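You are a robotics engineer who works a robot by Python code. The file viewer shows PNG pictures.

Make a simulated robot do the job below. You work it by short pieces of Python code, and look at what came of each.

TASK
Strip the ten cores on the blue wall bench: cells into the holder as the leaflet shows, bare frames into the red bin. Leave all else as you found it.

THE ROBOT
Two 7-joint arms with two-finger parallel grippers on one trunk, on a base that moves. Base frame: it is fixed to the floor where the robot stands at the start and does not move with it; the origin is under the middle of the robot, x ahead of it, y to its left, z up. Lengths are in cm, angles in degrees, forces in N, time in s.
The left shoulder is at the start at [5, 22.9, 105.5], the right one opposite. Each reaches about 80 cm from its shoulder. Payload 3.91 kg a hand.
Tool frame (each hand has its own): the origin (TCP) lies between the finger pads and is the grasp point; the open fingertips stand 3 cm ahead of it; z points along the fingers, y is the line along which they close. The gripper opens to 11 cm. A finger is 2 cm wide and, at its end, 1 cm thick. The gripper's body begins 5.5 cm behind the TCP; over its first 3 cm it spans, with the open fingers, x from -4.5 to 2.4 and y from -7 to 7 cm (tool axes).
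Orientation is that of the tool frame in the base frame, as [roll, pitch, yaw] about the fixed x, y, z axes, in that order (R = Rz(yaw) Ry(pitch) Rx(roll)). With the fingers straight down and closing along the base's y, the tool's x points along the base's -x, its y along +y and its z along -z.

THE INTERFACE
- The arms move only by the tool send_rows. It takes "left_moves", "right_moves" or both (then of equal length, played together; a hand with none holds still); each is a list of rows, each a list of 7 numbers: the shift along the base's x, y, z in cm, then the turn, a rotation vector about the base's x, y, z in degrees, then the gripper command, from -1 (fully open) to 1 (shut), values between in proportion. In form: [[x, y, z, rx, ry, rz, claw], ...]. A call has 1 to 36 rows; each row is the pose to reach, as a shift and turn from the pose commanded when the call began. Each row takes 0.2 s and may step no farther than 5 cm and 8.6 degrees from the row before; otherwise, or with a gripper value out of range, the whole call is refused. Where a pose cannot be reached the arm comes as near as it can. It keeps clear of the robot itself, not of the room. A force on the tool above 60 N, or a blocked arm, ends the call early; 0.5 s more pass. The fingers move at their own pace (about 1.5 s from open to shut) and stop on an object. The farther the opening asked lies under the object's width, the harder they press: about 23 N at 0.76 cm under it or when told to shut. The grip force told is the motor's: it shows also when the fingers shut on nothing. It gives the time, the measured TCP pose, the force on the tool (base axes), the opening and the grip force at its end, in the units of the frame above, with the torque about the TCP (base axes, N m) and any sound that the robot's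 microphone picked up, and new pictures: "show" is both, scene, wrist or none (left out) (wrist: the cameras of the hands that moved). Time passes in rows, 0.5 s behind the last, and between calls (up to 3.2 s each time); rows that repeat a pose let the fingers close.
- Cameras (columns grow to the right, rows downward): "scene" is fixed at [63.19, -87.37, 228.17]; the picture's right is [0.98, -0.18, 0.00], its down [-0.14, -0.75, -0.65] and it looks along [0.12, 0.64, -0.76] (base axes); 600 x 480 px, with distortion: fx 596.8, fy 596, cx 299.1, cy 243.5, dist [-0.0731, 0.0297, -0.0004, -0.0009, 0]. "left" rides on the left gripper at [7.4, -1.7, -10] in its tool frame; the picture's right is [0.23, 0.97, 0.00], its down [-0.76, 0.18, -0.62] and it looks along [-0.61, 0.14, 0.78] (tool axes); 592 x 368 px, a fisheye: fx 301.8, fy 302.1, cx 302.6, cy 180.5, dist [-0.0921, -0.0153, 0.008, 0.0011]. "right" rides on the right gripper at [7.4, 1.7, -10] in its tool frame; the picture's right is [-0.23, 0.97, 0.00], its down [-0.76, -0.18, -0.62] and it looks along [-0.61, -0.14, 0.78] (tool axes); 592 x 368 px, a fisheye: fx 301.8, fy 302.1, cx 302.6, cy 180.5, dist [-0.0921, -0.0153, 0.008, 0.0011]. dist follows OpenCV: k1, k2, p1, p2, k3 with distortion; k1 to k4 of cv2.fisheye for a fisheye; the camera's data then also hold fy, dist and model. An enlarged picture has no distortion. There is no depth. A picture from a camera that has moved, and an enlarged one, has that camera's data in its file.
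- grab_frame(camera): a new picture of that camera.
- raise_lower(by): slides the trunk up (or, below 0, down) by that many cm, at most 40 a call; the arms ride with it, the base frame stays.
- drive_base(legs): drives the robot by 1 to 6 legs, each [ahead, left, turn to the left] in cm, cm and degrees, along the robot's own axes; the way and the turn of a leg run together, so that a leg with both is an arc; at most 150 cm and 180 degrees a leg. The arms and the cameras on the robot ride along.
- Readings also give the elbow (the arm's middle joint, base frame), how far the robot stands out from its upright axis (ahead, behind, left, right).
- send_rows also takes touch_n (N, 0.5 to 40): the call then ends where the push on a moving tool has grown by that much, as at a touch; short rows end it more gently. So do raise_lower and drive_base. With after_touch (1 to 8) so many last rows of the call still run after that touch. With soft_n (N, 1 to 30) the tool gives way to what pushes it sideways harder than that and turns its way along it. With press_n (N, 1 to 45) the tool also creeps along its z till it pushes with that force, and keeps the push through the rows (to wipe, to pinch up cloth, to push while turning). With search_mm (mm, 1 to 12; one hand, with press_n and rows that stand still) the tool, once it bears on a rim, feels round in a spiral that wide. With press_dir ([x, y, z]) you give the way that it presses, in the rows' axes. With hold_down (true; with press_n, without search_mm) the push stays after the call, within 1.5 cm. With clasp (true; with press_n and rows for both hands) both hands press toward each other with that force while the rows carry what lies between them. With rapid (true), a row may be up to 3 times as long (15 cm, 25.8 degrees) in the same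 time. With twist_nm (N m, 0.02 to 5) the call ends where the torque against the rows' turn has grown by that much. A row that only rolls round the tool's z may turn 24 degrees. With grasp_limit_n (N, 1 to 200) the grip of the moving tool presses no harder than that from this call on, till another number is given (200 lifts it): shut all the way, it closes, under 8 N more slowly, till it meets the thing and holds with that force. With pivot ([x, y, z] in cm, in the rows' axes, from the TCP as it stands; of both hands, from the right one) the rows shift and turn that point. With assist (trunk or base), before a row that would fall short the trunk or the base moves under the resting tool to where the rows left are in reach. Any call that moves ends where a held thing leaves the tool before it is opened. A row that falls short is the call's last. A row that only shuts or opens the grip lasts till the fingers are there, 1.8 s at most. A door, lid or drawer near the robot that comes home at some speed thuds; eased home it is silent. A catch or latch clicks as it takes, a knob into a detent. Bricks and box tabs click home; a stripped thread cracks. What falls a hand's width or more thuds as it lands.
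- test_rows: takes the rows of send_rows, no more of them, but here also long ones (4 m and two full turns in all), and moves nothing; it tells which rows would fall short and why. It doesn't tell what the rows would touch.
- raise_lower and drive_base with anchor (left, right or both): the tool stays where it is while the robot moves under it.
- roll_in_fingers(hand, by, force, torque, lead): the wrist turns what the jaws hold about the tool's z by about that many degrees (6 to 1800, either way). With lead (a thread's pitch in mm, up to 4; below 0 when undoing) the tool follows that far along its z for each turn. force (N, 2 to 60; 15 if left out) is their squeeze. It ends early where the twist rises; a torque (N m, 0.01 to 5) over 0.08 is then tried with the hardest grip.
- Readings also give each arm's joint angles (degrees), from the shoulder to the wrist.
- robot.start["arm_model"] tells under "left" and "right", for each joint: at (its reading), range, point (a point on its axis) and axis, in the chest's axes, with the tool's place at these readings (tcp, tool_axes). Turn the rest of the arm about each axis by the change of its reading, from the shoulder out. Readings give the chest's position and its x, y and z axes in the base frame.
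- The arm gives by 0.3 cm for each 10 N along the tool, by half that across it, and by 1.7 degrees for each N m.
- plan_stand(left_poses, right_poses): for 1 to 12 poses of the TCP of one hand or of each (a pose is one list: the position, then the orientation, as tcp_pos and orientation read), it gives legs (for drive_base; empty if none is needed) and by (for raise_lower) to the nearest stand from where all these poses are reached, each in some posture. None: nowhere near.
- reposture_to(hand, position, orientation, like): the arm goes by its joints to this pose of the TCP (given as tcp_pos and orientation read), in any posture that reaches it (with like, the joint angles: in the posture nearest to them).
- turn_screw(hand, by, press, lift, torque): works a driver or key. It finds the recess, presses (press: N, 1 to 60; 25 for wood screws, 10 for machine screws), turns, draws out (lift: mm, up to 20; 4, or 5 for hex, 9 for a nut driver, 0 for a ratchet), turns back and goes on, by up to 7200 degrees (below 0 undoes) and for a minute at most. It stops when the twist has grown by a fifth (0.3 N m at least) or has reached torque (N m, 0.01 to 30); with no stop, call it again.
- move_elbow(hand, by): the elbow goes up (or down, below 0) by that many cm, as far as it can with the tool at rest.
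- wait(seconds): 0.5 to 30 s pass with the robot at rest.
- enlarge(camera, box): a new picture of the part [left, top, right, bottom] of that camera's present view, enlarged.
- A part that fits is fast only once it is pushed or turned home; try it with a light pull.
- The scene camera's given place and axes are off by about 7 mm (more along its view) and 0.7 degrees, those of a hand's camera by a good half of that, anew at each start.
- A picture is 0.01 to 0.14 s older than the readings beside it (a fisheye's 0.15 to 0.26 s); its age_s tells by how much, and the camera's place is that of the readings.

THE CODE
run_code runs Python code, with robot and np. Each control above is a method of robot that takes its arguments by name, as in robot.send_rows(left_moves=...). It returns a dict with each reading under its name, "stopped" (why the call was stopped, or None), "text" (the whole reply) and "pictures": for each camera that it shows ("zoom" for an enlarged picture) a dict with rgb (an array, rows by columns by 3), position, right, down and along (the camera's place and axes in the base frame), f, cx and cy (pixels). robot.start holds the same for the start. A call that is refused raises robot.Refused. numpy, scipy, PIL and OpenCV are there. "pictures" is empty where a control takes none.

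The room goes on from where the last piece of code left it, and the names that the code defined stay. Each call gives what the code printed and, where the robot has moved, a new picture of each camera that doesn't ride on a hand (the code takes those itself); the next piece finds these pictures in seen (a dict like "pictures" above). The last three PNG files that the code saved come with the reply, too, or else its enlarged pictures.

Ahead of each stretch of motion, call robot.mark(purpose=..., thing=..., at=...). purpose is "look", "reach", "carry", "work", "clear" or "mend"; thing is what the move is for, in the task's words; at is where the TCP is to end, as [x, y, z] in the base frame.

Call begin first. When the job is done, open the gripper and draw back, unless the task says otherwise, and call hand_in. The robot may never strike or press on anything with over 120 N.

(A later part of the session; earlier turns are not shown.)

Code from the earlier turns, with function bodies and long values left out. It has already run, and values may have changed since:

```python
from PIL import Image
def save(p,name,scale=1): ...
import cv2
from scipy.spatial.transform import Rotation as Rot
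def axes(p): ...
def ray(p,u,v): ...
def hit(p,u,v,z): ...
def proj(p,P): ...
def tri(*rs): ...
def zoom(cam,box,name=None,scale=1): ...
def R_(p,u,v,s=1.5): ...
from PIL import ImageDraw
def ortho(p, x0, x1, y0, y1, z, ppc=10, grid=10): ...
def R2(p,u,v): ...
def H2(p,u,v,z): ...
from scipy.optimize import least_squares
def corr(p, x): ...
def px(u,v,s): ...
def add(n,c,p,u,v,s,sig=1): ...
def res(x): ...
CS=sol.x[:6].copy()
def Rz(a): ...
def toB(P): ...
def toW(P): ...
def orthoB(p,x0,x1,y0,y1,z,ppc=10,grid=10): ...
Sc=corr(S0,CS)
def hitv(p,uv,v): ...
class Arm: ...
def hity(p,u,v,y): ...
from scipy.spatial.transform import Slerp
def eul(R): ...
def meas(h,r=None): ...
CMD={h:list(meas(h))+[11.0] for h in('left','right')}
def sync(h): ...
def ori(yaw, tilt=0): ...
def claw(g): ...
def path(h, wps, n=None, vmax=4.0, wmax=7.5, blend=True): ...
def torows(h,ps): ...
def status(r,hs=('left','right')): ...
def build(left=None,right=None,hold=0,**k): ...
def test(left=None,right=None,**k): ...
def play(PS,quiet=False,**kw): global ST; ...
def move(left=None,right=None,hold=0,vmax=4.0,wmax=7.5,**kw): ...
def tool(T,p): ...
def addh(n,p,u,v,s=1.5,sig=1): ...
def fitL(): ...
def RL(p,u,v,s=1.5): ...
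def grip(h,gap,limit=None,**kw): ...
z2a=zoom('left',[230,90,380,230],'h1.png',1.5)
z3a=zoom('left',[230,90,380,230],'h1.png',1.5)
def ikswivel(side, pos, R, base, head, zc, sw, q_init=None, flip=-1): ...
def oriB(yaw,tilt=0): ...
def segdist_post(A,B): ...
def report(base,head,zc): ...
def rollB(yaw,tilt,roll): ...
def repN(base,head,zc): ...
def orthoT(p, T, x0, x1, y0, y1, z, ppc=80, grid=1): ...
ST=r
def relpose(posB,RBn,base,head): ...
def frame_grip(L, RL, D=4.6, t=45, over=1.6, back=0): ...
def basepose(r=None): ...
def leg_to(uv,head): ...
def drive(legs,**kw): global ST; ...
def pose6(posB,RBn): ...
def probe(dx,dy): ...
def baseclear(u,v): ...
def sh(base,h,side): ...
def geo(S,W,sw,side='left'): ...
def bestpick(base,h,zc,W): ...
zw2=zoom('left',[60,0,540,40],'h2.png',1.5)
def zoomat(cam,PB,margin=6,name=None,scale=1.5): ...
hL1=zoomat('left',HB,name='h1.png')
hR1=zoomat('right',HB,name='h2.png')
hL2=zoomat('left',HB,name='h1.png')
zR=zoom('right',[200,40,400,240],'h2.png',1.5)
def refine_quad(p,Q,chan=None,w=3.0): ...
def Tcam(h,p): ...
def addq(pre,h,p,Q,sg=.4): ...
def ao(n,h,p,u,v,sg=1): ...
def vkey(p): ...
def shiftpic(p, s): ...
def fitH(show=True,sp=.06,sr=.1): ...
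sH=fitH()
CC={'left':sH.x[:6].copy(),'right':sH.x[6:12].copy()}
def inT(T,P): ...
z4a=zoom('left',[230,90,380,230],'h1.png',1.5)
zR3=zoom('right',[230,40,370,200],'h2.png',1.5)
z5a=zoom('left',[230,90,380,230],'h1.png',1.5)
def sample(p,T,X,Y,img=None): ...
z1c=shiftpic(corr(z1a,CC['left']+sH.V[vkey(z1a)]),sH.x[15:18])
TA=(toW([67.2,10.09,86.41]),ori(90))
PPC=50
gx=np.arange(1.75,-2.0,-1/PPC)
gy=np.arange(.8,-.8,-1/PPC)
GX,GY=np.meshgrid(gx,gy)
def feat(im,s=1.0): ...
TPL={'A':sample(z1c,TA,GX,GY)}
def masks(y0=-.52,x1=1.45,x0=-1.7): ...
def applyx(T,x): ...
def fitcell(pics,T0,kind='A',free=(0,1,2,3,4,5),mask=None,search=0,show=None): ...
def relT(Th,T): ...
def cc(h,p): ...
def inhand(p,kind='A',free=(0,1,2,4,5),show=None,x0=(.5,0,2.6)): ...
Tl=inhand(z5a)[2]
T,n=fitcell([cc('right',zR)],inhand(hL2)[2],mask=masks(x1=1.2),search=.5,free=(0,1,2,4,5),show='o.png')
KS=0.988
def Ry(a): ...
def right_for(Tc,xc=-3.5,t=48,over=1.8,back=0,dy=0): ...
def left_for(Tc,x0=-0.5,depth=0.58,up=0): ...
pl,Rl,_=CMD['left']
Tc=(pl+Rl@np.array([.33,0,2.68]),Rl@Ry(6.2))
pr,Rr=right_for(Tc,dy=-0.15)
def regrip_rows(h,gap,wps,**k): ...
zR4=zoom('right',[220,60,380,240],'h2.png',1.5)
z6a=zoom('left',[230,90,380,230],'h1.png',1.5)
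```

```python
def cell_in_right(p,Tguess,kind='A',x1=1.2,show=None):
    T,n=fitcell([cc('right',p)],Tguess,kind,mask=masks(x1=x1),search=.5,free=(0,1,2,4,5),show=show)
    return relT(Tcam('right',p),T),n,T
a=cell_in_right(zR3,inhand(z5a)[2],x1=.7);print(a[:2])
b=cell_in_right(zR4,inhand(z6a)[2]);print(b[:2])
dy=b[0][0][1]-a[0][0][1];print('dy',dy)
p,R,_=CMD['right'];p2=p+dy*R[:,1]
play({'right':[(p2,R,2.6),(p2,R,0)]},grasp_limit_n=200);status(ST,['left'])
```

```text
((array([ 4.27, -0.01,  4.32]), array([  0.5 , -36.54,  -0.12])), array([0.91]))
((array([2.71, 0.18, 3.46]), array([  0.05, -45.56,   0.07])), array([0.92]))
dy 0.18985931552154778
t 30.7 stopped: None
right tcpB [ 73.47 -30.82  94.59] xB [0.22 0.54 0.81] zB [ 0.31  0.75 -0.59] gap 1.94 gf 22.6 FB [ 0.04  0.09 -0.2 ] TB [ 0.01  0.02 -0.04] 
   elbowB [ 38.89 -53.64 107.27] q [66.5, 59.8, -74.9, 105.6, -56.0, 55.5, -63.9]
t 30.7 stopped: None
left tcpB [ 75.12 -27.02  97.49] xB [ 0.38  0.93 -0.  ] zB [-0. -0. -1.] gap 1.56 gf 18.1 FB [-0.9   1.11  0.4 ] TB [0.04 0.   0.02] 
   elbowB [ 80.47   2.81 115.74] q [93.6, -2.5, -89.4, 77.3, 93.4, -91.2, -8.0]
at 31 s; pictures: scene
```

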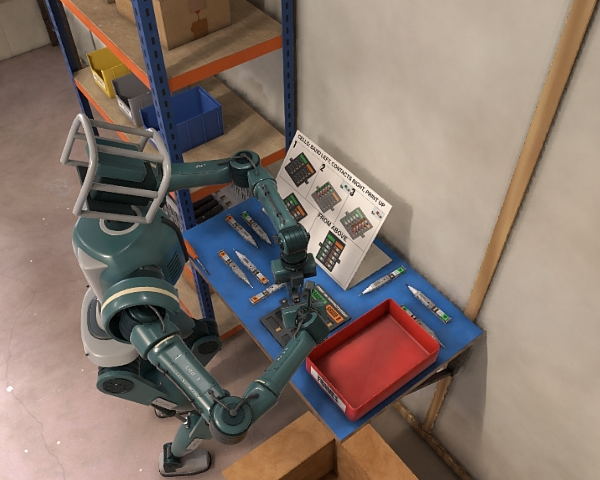

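```python
Tc=(pl+Rl@np.array([.30,0,2.73]),Rl@Ry(6.0))
pL,RL_=left_for(Tc,x0=-0.45,depth=0.55)
robot.mark(purpose='mend',thing='grip the cell deeper',at=list(map(float,pL)))
play({'left':regrip_rows('left',2.2,[(pL,RL_,None)],vmax=1,wmax=4)},grasp_limit_n=200)
zR5=zoom('right',[220,60,380,240],'h2.png',1.5)
z7a=zoom('left',[230,90,380,230],'h1.png',1.5)
print(*inhand(z7a,show='o.png')[:2])
```

```text
t 32.1 stopped: None
left tcpB [ 74.92 -27.43  97.2 ] xB [0.37 0.92 0.1 ] zB [ 0.04  0.09 -0.99] gap 2.15 gf 0.1 FB [0.49 0.76 0.5 ] TB [-0.01  0.02  0.  ] 
   elbowB [ 79.18   0.7  116.12] q [94.4, -7.0, -91.3, 72.2, 93.7, -95.4, -8.6]
(array([0.51, 0.01, 2.45]), array([-0.  ,  1.46, -0.55])) [0.97]
at 32 s; pictures: scene, h2.png, h1.png, o.png
```

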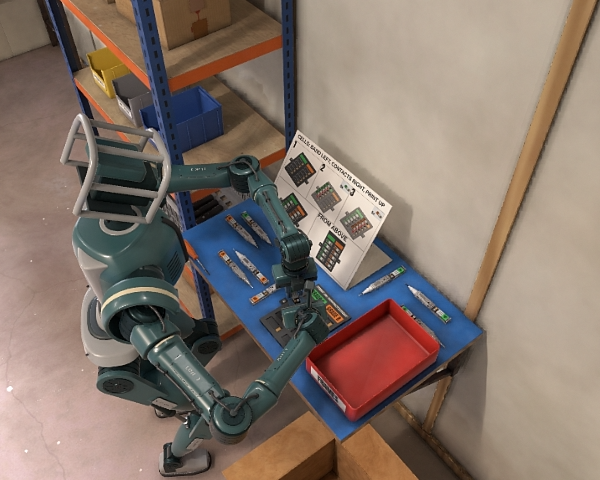

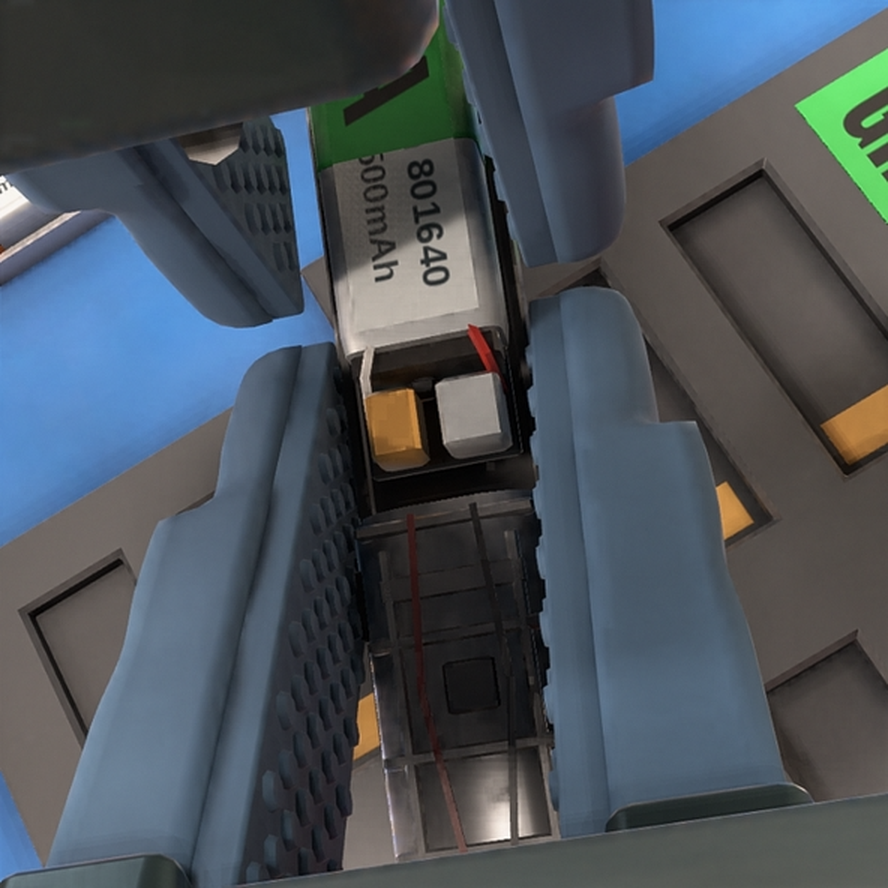

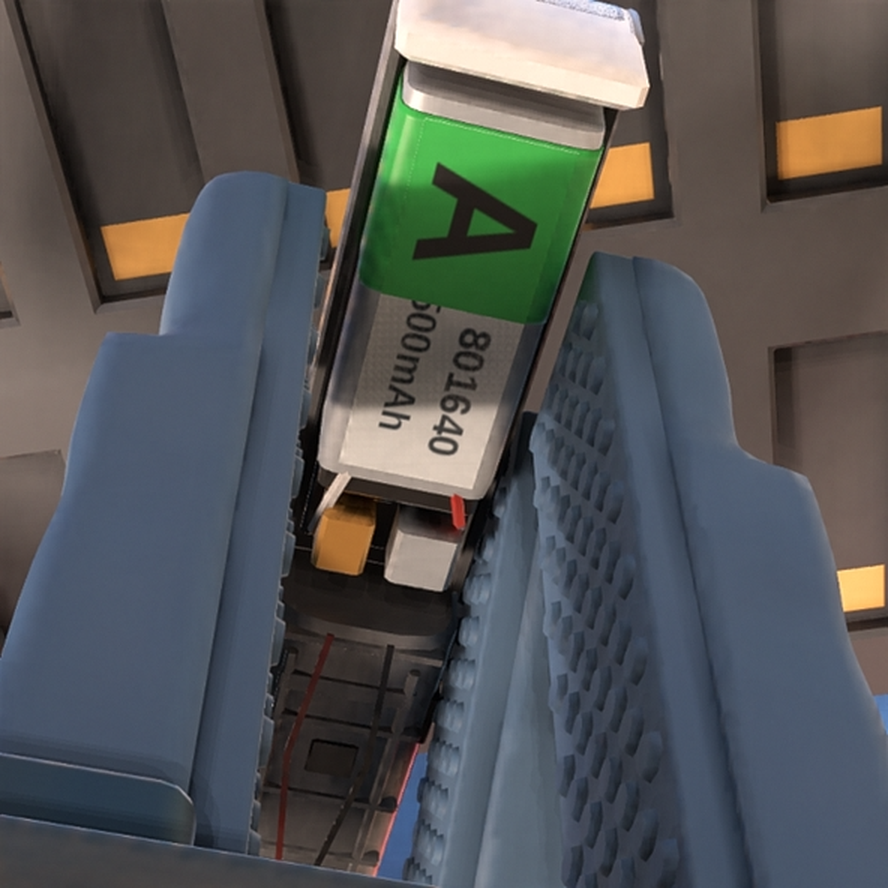

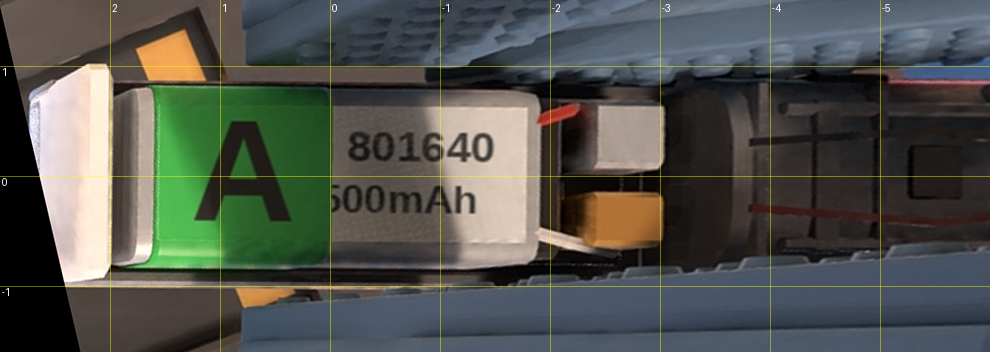

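```python
r=grip('left',0,200)
p,R,_=CMD['left'];nrm=-R[:,2]
robot.mark(purpose='work',thing='pull the cell out of its frame',at=list(map(float,p+nrm*1.8)))
if r['left_finger_gap']<1.7:
    r=play({'left':[(p+nrm*z,R,0) for z in (.2,.5,.8,1.1,1.4,1.6,1.8)]},touch_n=18)
    status(r,['right']);print([l for l in r['text'].split('\n') if not l.startswith(('left','right'))])
zR6=zoom('right',[220,60,380,240],'h2.png',1.5)
z8a=zoom('left',[230,90,380,230],'h1.png',1.5)
print(*inhand(z8a)[:2])
```

```text
t 32.6 stopped: None
left tcpB [ 74.96 -27.35  97.09] xB [0.37 0.92 0.1 ] zB [ 0.04  0.09 -0.99] gap 1.56 gf 23.1 FB [-0.26 -0.99 -0.9 ] TB [ 0.   -0.02  0.  ] 
   elbowB [ 79.38   0.53 116.19] q [94.4, -7.1, -91.3, 72.1, 93.7, -95.4, -8.7]
t 34.5 stopped: None
left tcpB [ 74.8  -27.57  99.09] xB [0.37 0.92 0.1 ] zB [ 0.04  0.09 -0.99] gap 1.56 gf 22.9 FB [ 0.58  0.72 -1.2 ] TB [-0.01 -0.04 -0.01] 
   elbowB [ 78.94   0.35 116.97] q [95.9, -7.5, -89.7, 71.5, 94.7, -97.2, -8.8]
  >> heard: pop
t 34.5 stopped: None
right tcpB [ 73.46 -30.8   94.58] xB [0.22 0.54 0.81] zB [ 0.3   0.75 -0.59] gap 1.94 gf 23.6 FB [-0.18  0.31 -0.2 ] TB [-0.   -0.01 -0.03] 
   elbowB [ 38.89 -53.64 107.27] q [66.5, 59.8, -74.9, 105.6, -56.0, 55.6, -64.0]
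  >> heard: pop
['time_s: 34.5', 'trunk travel left (down, up): [-35.5, 14.8]', 'robot x, y, heading: [35.98, 17.11, 1.9]', 'stands out: [49.2, 29.5, 29.5, 55.4]', 'chest position: [35.88, 17.3, 113.77]', 'chest axes: [[0.9994, 0.0344, 0.0], [-0.0344, 0.9994, 0.0], [0.0, 0.0, 1.0]]', 'heard: pop']
(array([ 0.51, -0.04,  2.47]), array([ 0.  , -0.34, -0.45])) [0.96]
at 35 s; pictures: scene, h2.png, h1.png
```

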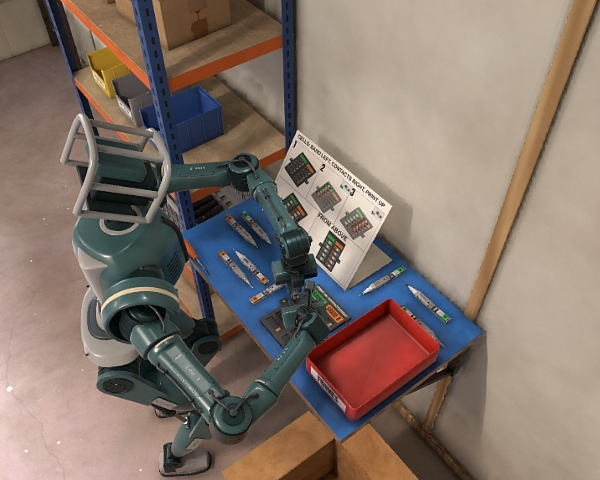

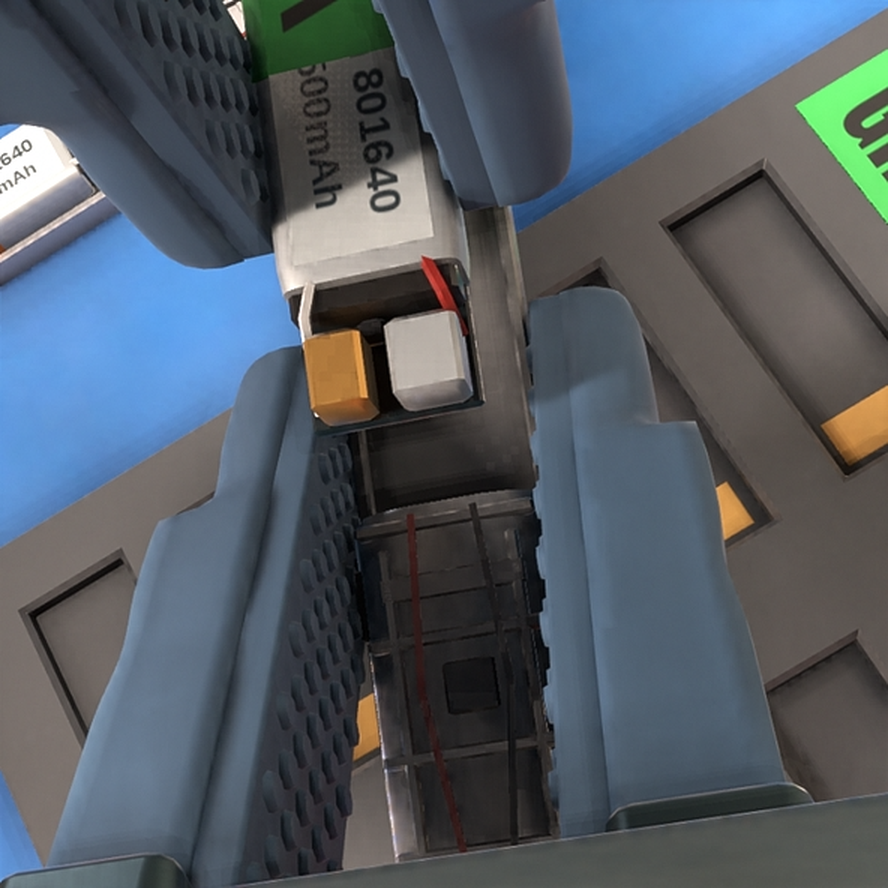

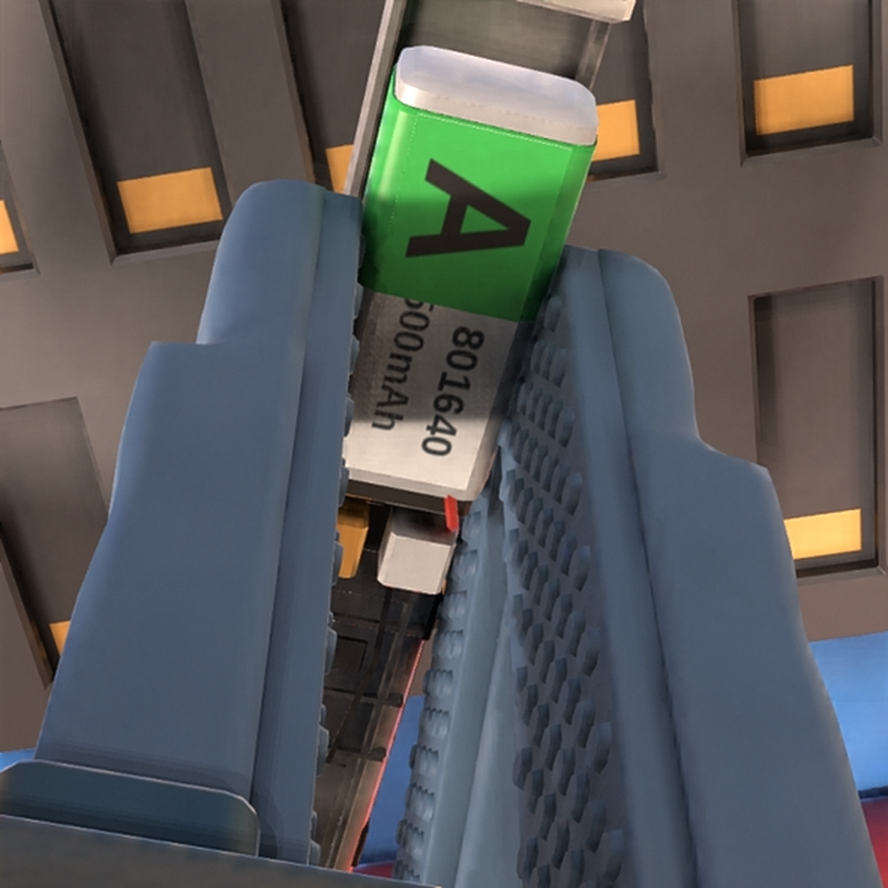

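```python
ih,n,Tc_=inhand(z8a)
orthoT(cc('left',z8a),Tc_,-4,3,-1.6,1.6,0,130).save('o.png')
P,e=tri(R2(Sc,779,598),R_(cc('left',zw2),709,457));print('far-left rim',toB(P),e)
fr=robot.grab_frame(camera='right')['pictures']['right'];save(fr,'r.png',2)
zb2=zoom('scene',[295,290,455,430],'h1.png',1.5)
```

```text
far-left rim [ 97.12 -42.16  86.97] [2.17041378984623, 2.1704137898462403]
at 35 s; pictures: o.png, r.png, h1.png
```

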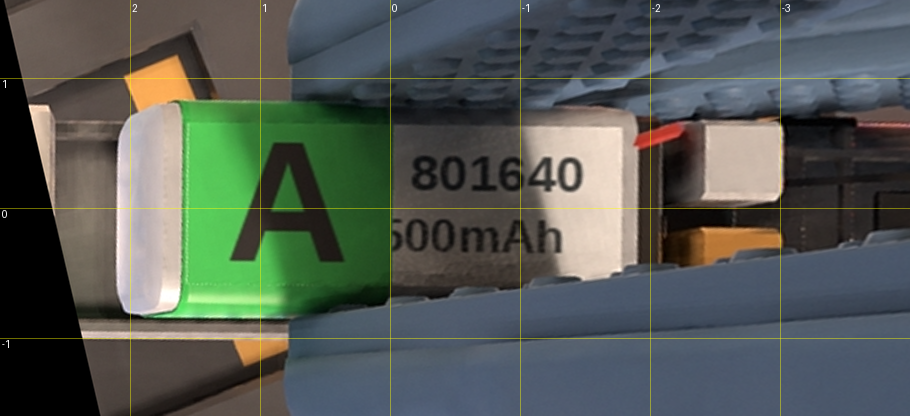

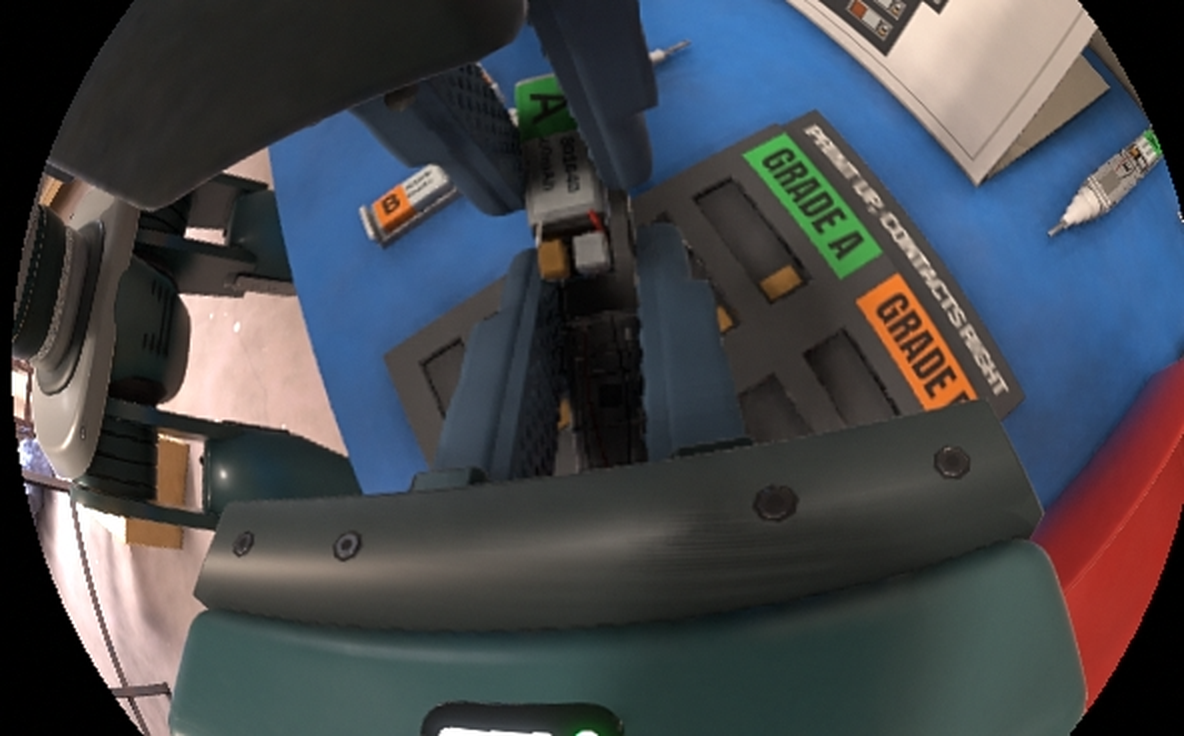

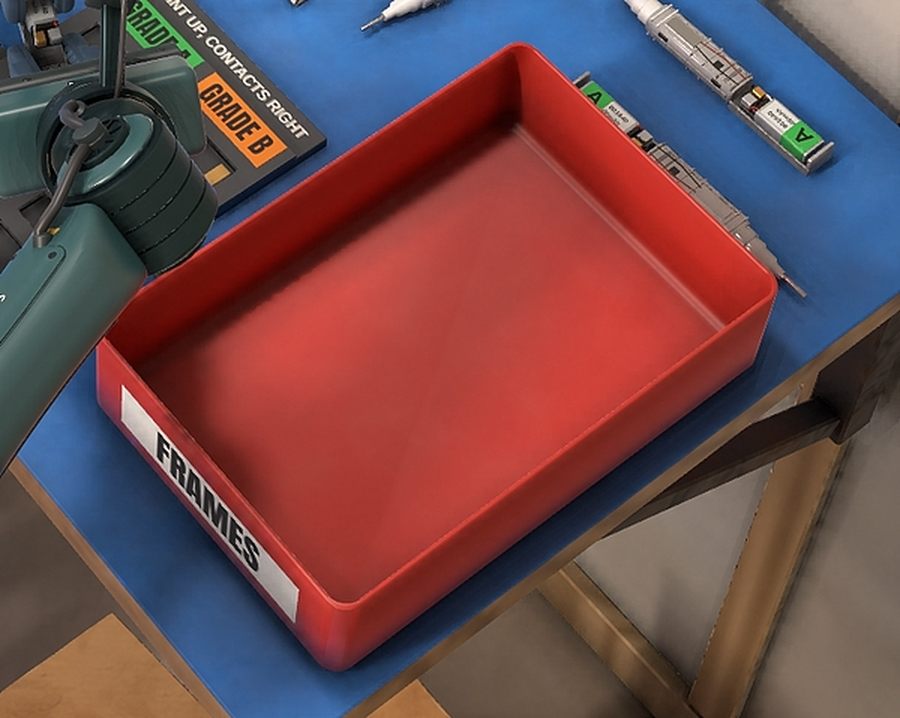

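```python
zb2c=corr(zb2,CS)
P,e=tri(R_(zb2c,515,43),R_(cc('left',zw2),775,499));print('far-left rim',toB(P),e)
for z in (91,92,93):
    print(z,'R',[toB(hit(cc('right',hR1),*px(*q,1.5),z)) for q in((303,888),(888,567))],'S',[toB(hit(zb2c,*px(*q,1.5),z)) for q in((250,215),(490,50))],'L',toB(hit(cc('left',zw2),*px(640,535,1.5),z)))
for z in (91.5,):
    print([toB(hit(zb2c,*px(*q,1.5),z)) for q in((130,372),(300,575),(380,590),(760,300),(560,75),(750,250))])
print('holder corner by scene',toB(hit(zb2c,*px(276,150,1.5),86.32)),'by hand',toB(sH.P['o2']))
```

```text
far-left rim [ 95.98 -43.1   92.63] [0.045126378278408916, 0.04512637827841929]
91 R [array([ 69.06, -42.84,  91.  ]), array([ 94.34, -43.12,  91.  ])] S [array([ 78.07, -42.13,  91.  ]), array([ 95.53, -41.82,  91.  ])] L [ 87.21 -52.81  91.  ]
92 R [array([ 68.57, -42.67,  92.  ]), array([ 92.63, -42.93,  92.  ])] S [array([ 77.63, -42.6 ,  92.  ]), array([ 94.97, -42.29,  92.  ])] L [ 85.65 -50.7   92.  ]
93 R [array([ 68.08, -42.5 ,  93.  ]), array([ 90.93, -42.75,  93.  ])] S [array([ 77.19, -43.06,  93.  ]), array([ 94.4 , -42.76,  93.  ])] L [ 84.08 -48.6   93.  ]
[array([ 67.01, -45.96,  91.5 ]), array([ 66.81, -59.72,  91.5 ]), array([ 69.4 , -62.65,  91.5 ]), array([ 95.72, -62.3 ,  91.5 ]), array([ 97.19, -45.63,  91.5 ]), array([ 97.48, -59.85,  91.5 ])]
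holder corner by scene [ 83.99 -37.52  86.32] by hand [ 84.14 -37.84  86.33]
at 35 s; pictures: none, as the robot has not moved
```

```python
def spath(W,vmax=4.0,wmax=7.5,ramp=2.3):
    # W: {hand:[(pos,R,gap),...]} with equally many waypoints, played in step
    KK={}
    for h,wps in W.items():
        K=[tuple(CMD[h])]
        for w in wps: K.append(tuple(K[-1][i] if w[i] is None else (np.array(w[i],float) if i<2 else w[i]) for i in range(3)))
        KK[h]=K
    seg=np.max([[max(np.linalg.norm(b[0]-a[0])/vmax,np.degrees(Rot.from_matrix(b[1]@a[1].T).magnitude())/wmax,abs(b[2]-a[2])/1.5,.3) for a,b in zip(K,K[1:])] for K in KK.values()],0)
    s=np.r_[0,np.cumsum(seg)];L=s[-1];n=max(2,int(np.ceil(L+ramp-.8)))
    w=np.minimum(1,np.minimum(np.arange(1,n+1)/ramp,np.arange(n,0,-1)/ramp));t=np.minimum(np.cumsum(w)/w.sum()*L,L)
    PS={}
    for h,K in KK.items():
        sl=Slerp(s,Rot.from_matrix([k[1] for k in K]));P=np.array([k[0] for k in K]);G=[k[2] for k in K]
        PS[h]=[(np.array([np.interp(x,s,P[:,i]) for i in range(3)]),sl(x).as_matrix(),float(np.interp(x,s,G))) for x in t]
    return PS
def testPS(PS):
    r=robot.test_rows(**{h+'_moves':torows(h,ps) for h,ps in PS.items()});n=len(list(PS.values())[0])
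    print(n,'rows:',r['text']);return r['text'].startswith('every row')
def cellT(u,v,z,yaw,pitch=0): return toW([u,v,z]),ori(yaw)@Ry(pitch)
def frame_at(uc,vc,z,yaw,pitch=0,**k):
    # right-hand pose with the frame's middle at (uc,vc), cell-top plane z there
    T=cellT(uc,vc,z,yaw,pitch);return right_for((tool(T,[6.35,0,0]),T[1]),**k)
HY=89.6
PU=[67.85,70.9,73.98,77.05,80.1]
def pocket(col,i):
    v={'A':-27.3,'B':-34.65}[col]+(PU[i]-80.1)*-0.0066
    return np.array([PU[i]+(v+27.3)*0.0066,v])
def left_over(uv,ztop,ih,yaw=HY):
    # left pose that puts the cell's middle over uv with its top at ztop
    Rc=ori(yaw);Rrel=Rot.from_rotvec(np.radians([0,0,ih[1][2]*0])).as_matrix();R=Rc@Rrel.T
    o=toW([uv[0],uv[1],ztop])+Rc@np.array([.715,0,0])
    return o-R@ih[0],R
p,R,_=CMD['left']
pv,Rv=left_over(pocket('A',4),88.4,ih)
w1=frame_at(70.2,-39.3,95.4,66);w2=frame_at(84,-55,95.6,15,-8);w3=frame_at(85.5,-58,90.6,0,-15)
PS=spath({'left':[(p+[0,0,1.2],None,None),(pv+[0,0,3],Rv,None),(pv,Rv,None)],'right':[(*w1,None),(*w2,None),(*w3,None)]})
print(toB(tool(w3,[0,0,3])),toB(tool(w3,[-2.3,0,-5.5])),toB(tool(w3,[-4.5,0,-5.5])))
if testPS(PS):
    robot.mark(purpose='carry',thing='bare frame to the red bin, cell A to its pocket',at=list(map(float,w3[0])))
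    play(PS)
    hp=zoomat('left',[(74,-22.5,86),(85,-22.5,86),(74,-36,86),(85,-36,86)],name='h1.png')
    zoom('scene',[295,290,455,430],'h2.png',1.5)
```

```text
[ 89.08 -58.    87.77] [ 82.52 -58.    93.65] [ 80.67 -58.    92.45]
13 rows: every row is in reach
t 37.7 stopped: None
left tcpB [ 80.12 -27.12  90.73] xB [0.01 1.   0.  ] zB [ 0. -0. -1.] gap 1.56 gf 22.6 FB [-0.05  0.13 -0.6 ] TB [-0.02  0.01 -0.05] 
   elbowB [ 80.7    2.94 112.25] q [87.2, -1.7, -93.7, 68.8, 88.7, -85.7, 4.4]
right tcpB [ 87.48 -58.03  90.2 ] xB [ 0.84 -0.    0.54] zB [ 0.54 -0.01 -0.84] gap 1.94 gf 22.8 FB [ 0.23 -0.67 -1.1 ] TB [ 0.    0.01 -0.02] 
   elbowB [ 48.04 -51.23 109.76] q [79.9, 44.0, -85.8, 59.4, -89.0, 51.4, -11.0]
at 38 s; pictures: scene, h1.png, h2.png
```

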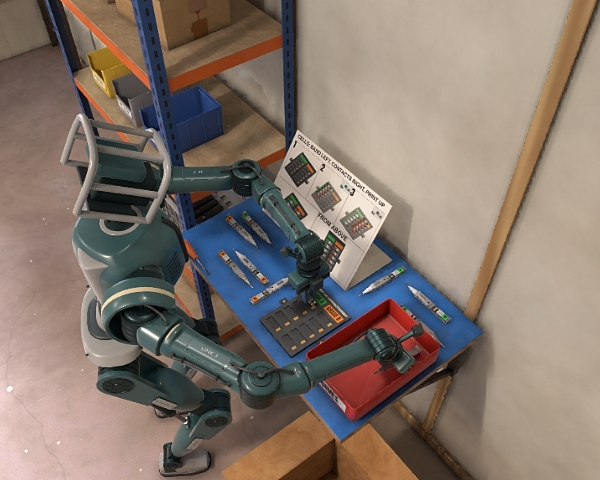

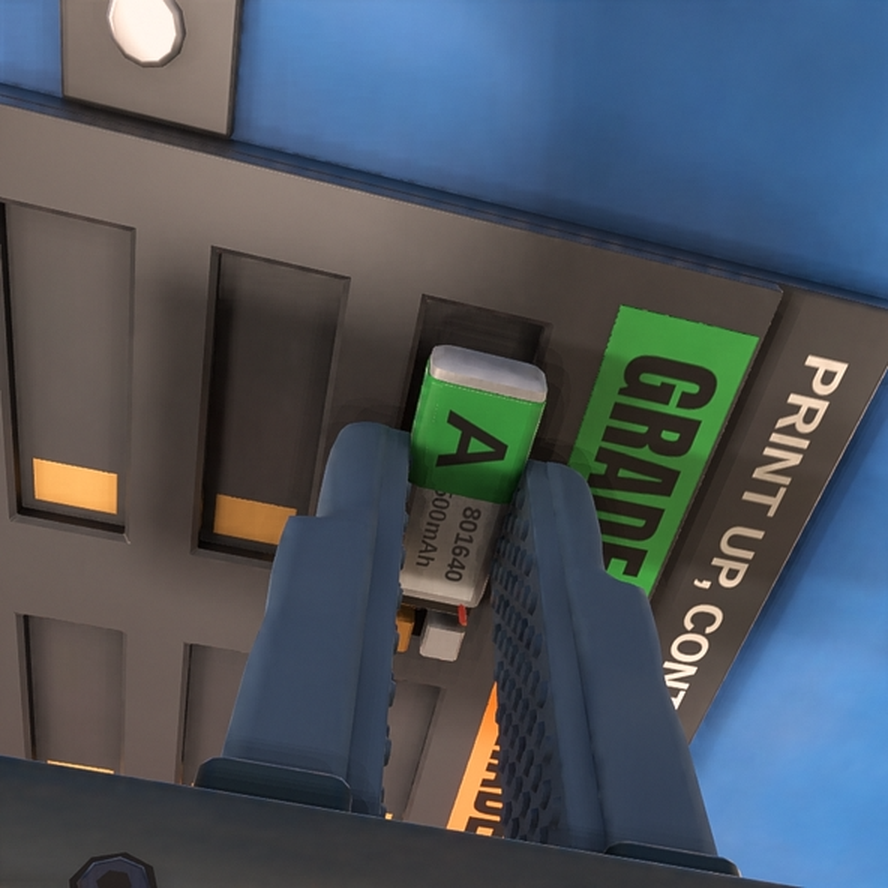

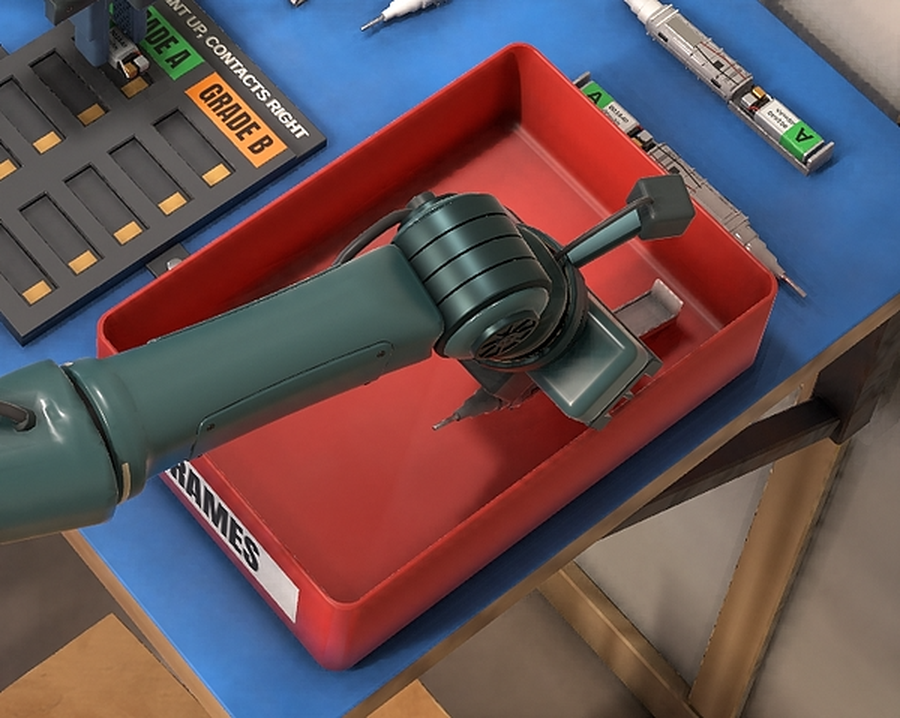

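```python
def overlay(p,u0,u1,v0,v1,z,ppc,rects,name):
    im=orthoB(p,u0,u1,v0,v1,z,ppc,1);d=ImageDraw.Draw(im)
    for pts,c in rects: d.line([((v1-q[1])*ppc,(u1-q[0])*ppc) for q in list(pts)+[pts[0]]],fill=c,width=1)
    im.save(name)
def footprint(T): return [toB(tool(T,q))[:2] for q in[(1.72,.8,1),(1.72,-.8,1),(-3.15,-.8,1),(-3.15,.8,1)]]
def prect(c): return [c+(Rz(HY-90)[:2,:2]@q) for q in[(1,2.65),(-1,2.65),(-1,-2.65),(1,-2.65)]]
ih2,n,Tc=inhand(hp);print(ih2,n,toB(tool(Tc,[-.715,0,0])))
hpc=cc('left',hp)
for nme,a,b in [('g0',(621,305),(667,295)),('g1',(758,336),(748,283)),('pk0',(421,294),(562,331)),('pk1',(552,323),(633,321)),('p4a',(211,246),(456,348)),('p4b',(350,276),(524,338))]:
    P,e=tri(R_(hpc,*a),R_(cc('left',hL2),*b));print(nme,toB(P),np.round(e,2),toB(hit(hpc,*px(*a,1.5),86.28)))
overlay(hpc,72,85,-34,-22,86.28,75,[(prect(pocket('A',i)),'cyan') for i in(2,3,4)]+[(footprint(Tc),'red')],'o.png')
fr=robot.grab_frame(camera='right')['pictures']['right'];save(fr,'r.png',2)
wR=zoom('right',[60,0,540,40],'h1.png',1.5)
```

```text
(array([ 0.48, -0.04,  2.53]), array([ 0.  , -0.81, -0.33])) [0.98] [ 80.07 -27.18  88.36]
g0 [ 82.26 -24.25  85.33] [0.03 0.03] [ 82.   -23.96  86.28]
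g1 [ 85.09 -24.6   83.98] [0.01 0.01] [ 84.18 -23.94  86.28]
pk0 [ 79.1  -24.55  86.11] [0.04 0.04] [ 79.07 -24.46  86.28]
pk1 [ 81.27 -24.76  85.41] [0.05 0.05] [ 81.08 -24.44  86.28]
p4a [ 76.02 -24.47  86.37] [0.04 0.04] [ 75.99 -24.46  86.28]
p4b [ 78.02 -24.6   85.92] [0.06 0.06] [ 78.   -24.43  86.28]
at 38 s; pictures: o.png, r.png, h1.png
```

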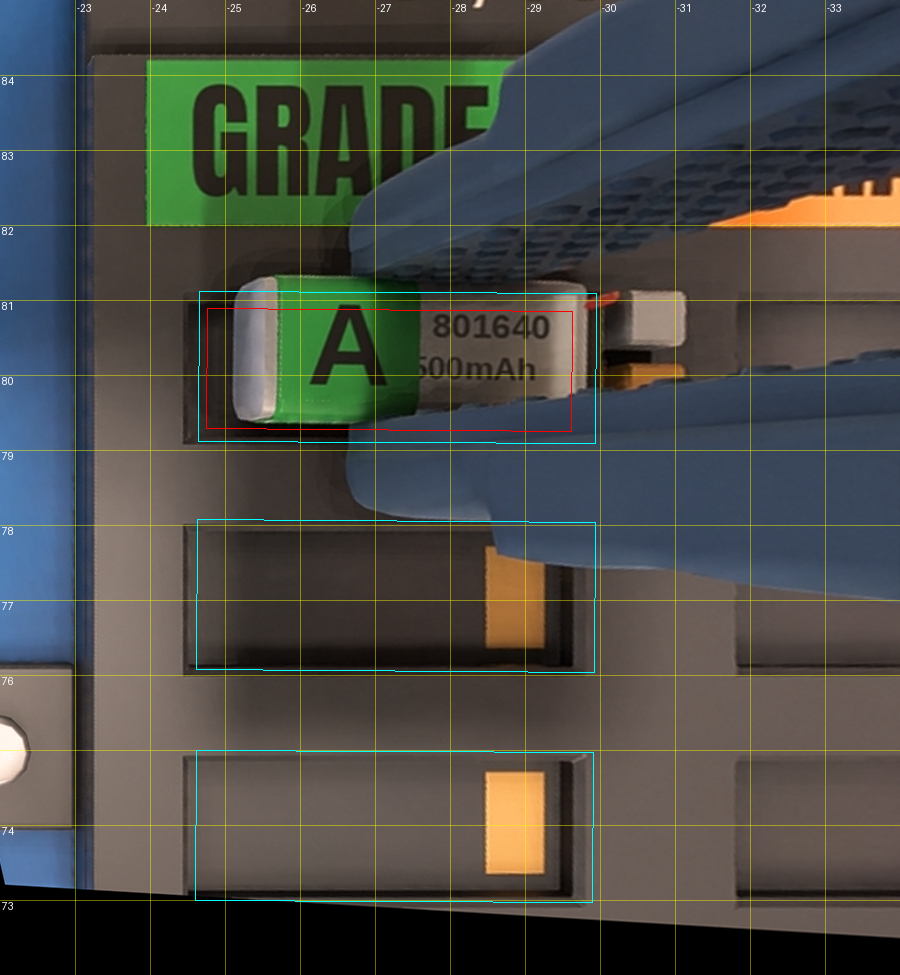

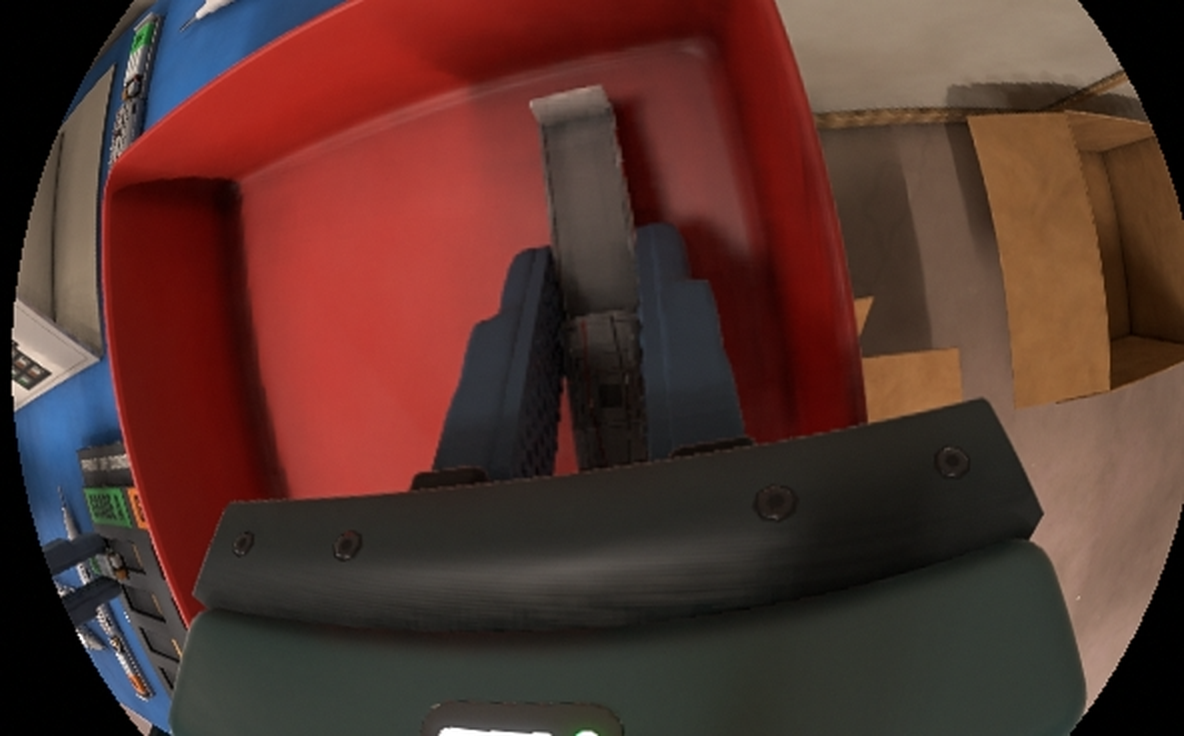

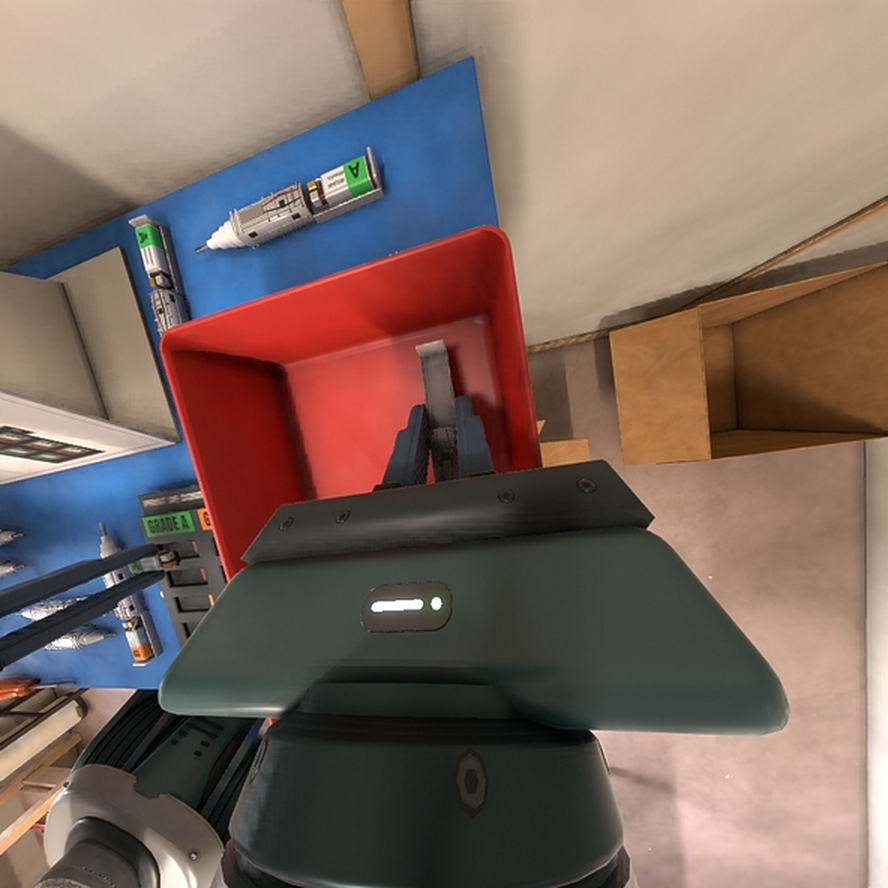

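```python
p,R,_=CMD['left'];p=p+toW([0,0.03,0]);pr_,Rr_,_=CMD['right']
zs=[-.4,-.8,-1.1,-1.35,-1.55,-1.7,-1.8]
robot.mark(purpose='carry',thing='cell A into its pocket, frame into the bin',at=list(map(float,p+[0,0,-1.5])))
r=play({'left':[(p+[0,0,z],R,0) for z in zs],'right':[(pr_,Rr_,3.4)]*len(zs)},touch_n=4)
print([l for l in r['text'].split('\n') if not l.startswith(('left','right'))])
hq=zoomat('left',[(74,-22.5,86),(85,-22.5,86),(74,-36,86),(85,-36,86)],name='h1.png')
ih3,n,Tc=inhand(hq);print(ih3,n,toB(tool(Tc,[-.715,0,0])))
zoom('scene',[290,280,345,325],'h2.png',1.5);
```

```text
synced left
synced right
t 39.9 stopped: stopped in row 7 (left hand): the force on the tool changed by as much as was asked; the commanded pose now lies on the row's line, as far along as the tool got
left tcpB [ 80.18 -27.03  89.21] xB [0.01 1.   0.  ] zB [ 0. -0. -1.] gap 1.56 gf 23.9 FB [0.04 0.31 0.8 ] TB [-0.02  0.05 -0.02] 
   elbowB [ 80.84   2.75 111.24] q [85.6, -2.0, -94.3, 68.2, 87.5, -84.6, 4.1]
right tcpB [ 87.49 -58.02  90.19] xB [ 0.84 -0.    0.54] zB [ 0.54 -0.   -0.84] gap 3.35 gf 0.0 FB [ 0.32 -0.49  0.6 ] TB [-0.    0.01  0.02] 
   elbowB [ 48.04 -51.23 109.76] q [79.9, 43.9, -85.8, 59.4, -89.1, 51.4, -11.0]
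['time_s: 39.9', 'trunk travel left (down, up): [-35.7, 14.6]', 'robot x, y, heading: [35.98, 17.11, 1.9]', 'stands out: [70.3, 29.5, 29.5, 49.0]', 'chest position: [35.94, 17.25, 113.65]', 'chest axes: [[0.9994, 0.0344, 0.0], [-0.0344, 0.9994, 0.0], [0.0, 0.0, 1.0]]', "stopped in row 7 (left hand): the force on the tool changed by as much as was asked; the commanded pose now lies on the row's line, as far along as the tool got"]
(array([ 0.51, -0.05,  2.47]), array([ 0.  , -0.34, -0.38])) [0.98] [ 80.04 -27.37  86.9 ]
at 40 s; pictures: scene, h1.png, h2.png
```

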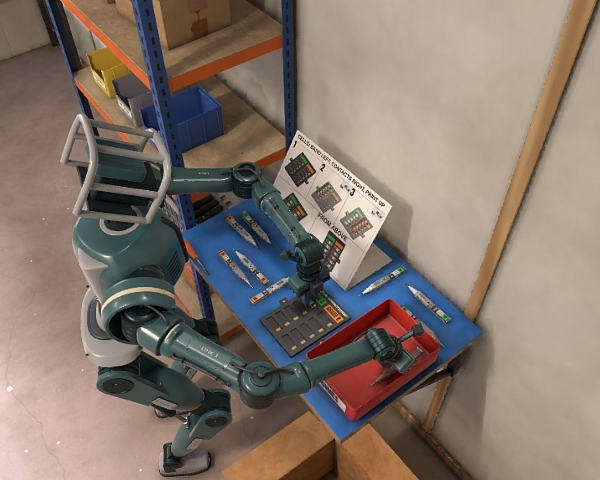

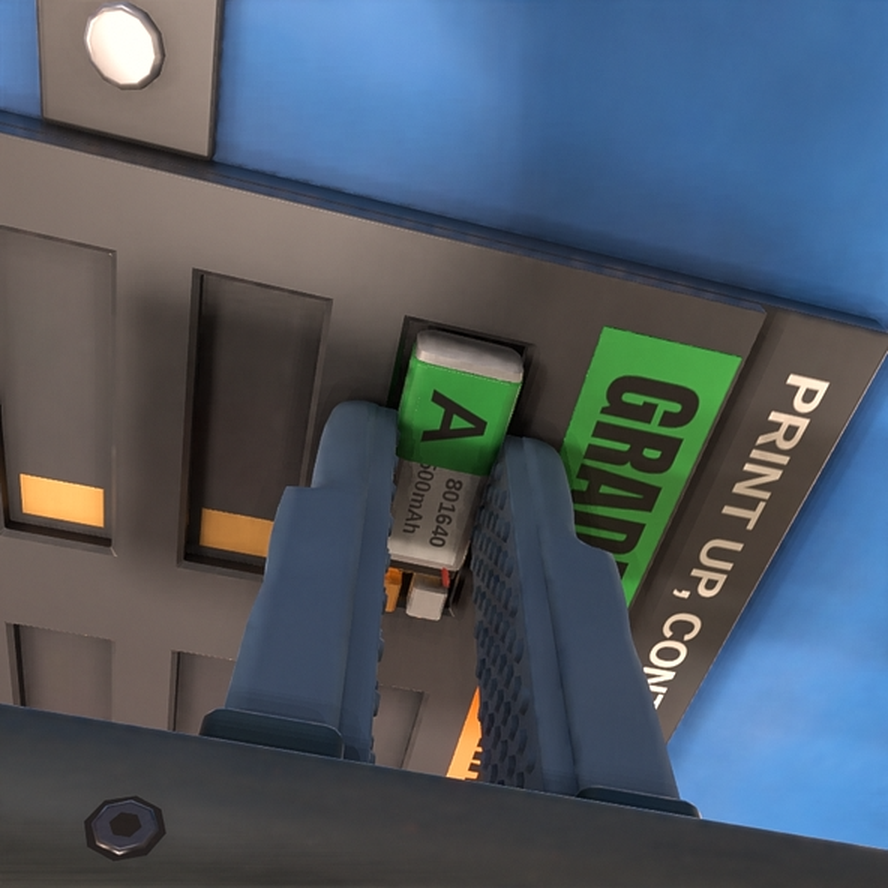

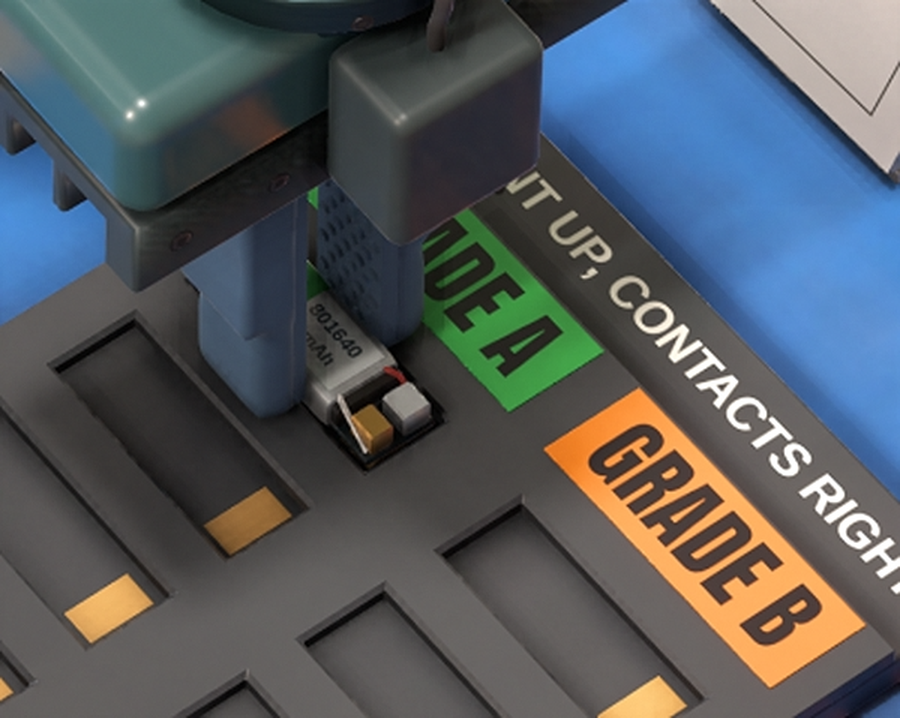

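```python
robot.mark(purpose='clear',thing='cell A in its pocket',at=list(map(float,CMD['left'][0])))
grip('left',2.3)
hq2=zoomat('left',[(74,-22.5,86),(85,-22.5,86),(74,-36,86),(85,-36,86)])
print(*inhand(hq2)[:2])
ZT=86.4
pA3=zoom('right',[50,0,110,80],'h1.png',1.5)
orthoB(cc('right',pA3),88,116,-45,-24,ZT,35,1).save('o.png')
orthoB(cc('right',wR),96,120,-66,-30,ZT,28,2).save('o2.png')
wRc=cc('right',wR)
print('leaflet foot',[ (toB(P),e) for P,e in [tri(R_(wRc,178,440),R_(cc('right',hR1),460,522),R_(cc('left',hL1),619,682))]])
print('bench far corner',toB(hit(wRc,*px(473,56,1.5),85)),'back edge',toB(hit(wRc,*px(130,212,1.5),85)))
print('bin rim',[toB(hit(wRc,*px(*q,1.5),92.6)) for q in((200,317),(470,228),(165,380),(520,300))])
```

```text
t 40.4 stopped: None
left tcpB [ 80.17 -27.03  89.21] xB [0.01 1.   0.  ] zB [ 0. -0. -1.] gap 2.33 gf 0.2 FB [ 0.58 -0.18 -0.5 ] TB [0.04 0.02 0.02] 
   elbowB [ 80.84   2.75 111.24] q [85.6, -2.0, -94.4, 68.2, 87.5, -84.6, 4.1]
(array([ 0.58, -0.05,  2.41]), array([-0.  ,  0.06, -0.53])) [0.99]
leaflet foot [(array([ 91.83, -30.02,  84.98]), [0.03862035675592528, 0.08148587547366257, 0.09096417454877227])]
bench far corner [113.09 -64.64  85.  ] back edge [113.07 -32.49  85.  ]
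bin rim [array([ 96.2 , -46.78,  92.6 ]), array([ 96.16, -61.38,  92.6 ]), array([ 93.59, -43.34,  92.6 ]), array([ 92.72, -62.96,  92.6 ])]
at 40 s; pictures: scene, h1.png, o.png, o2.png
```

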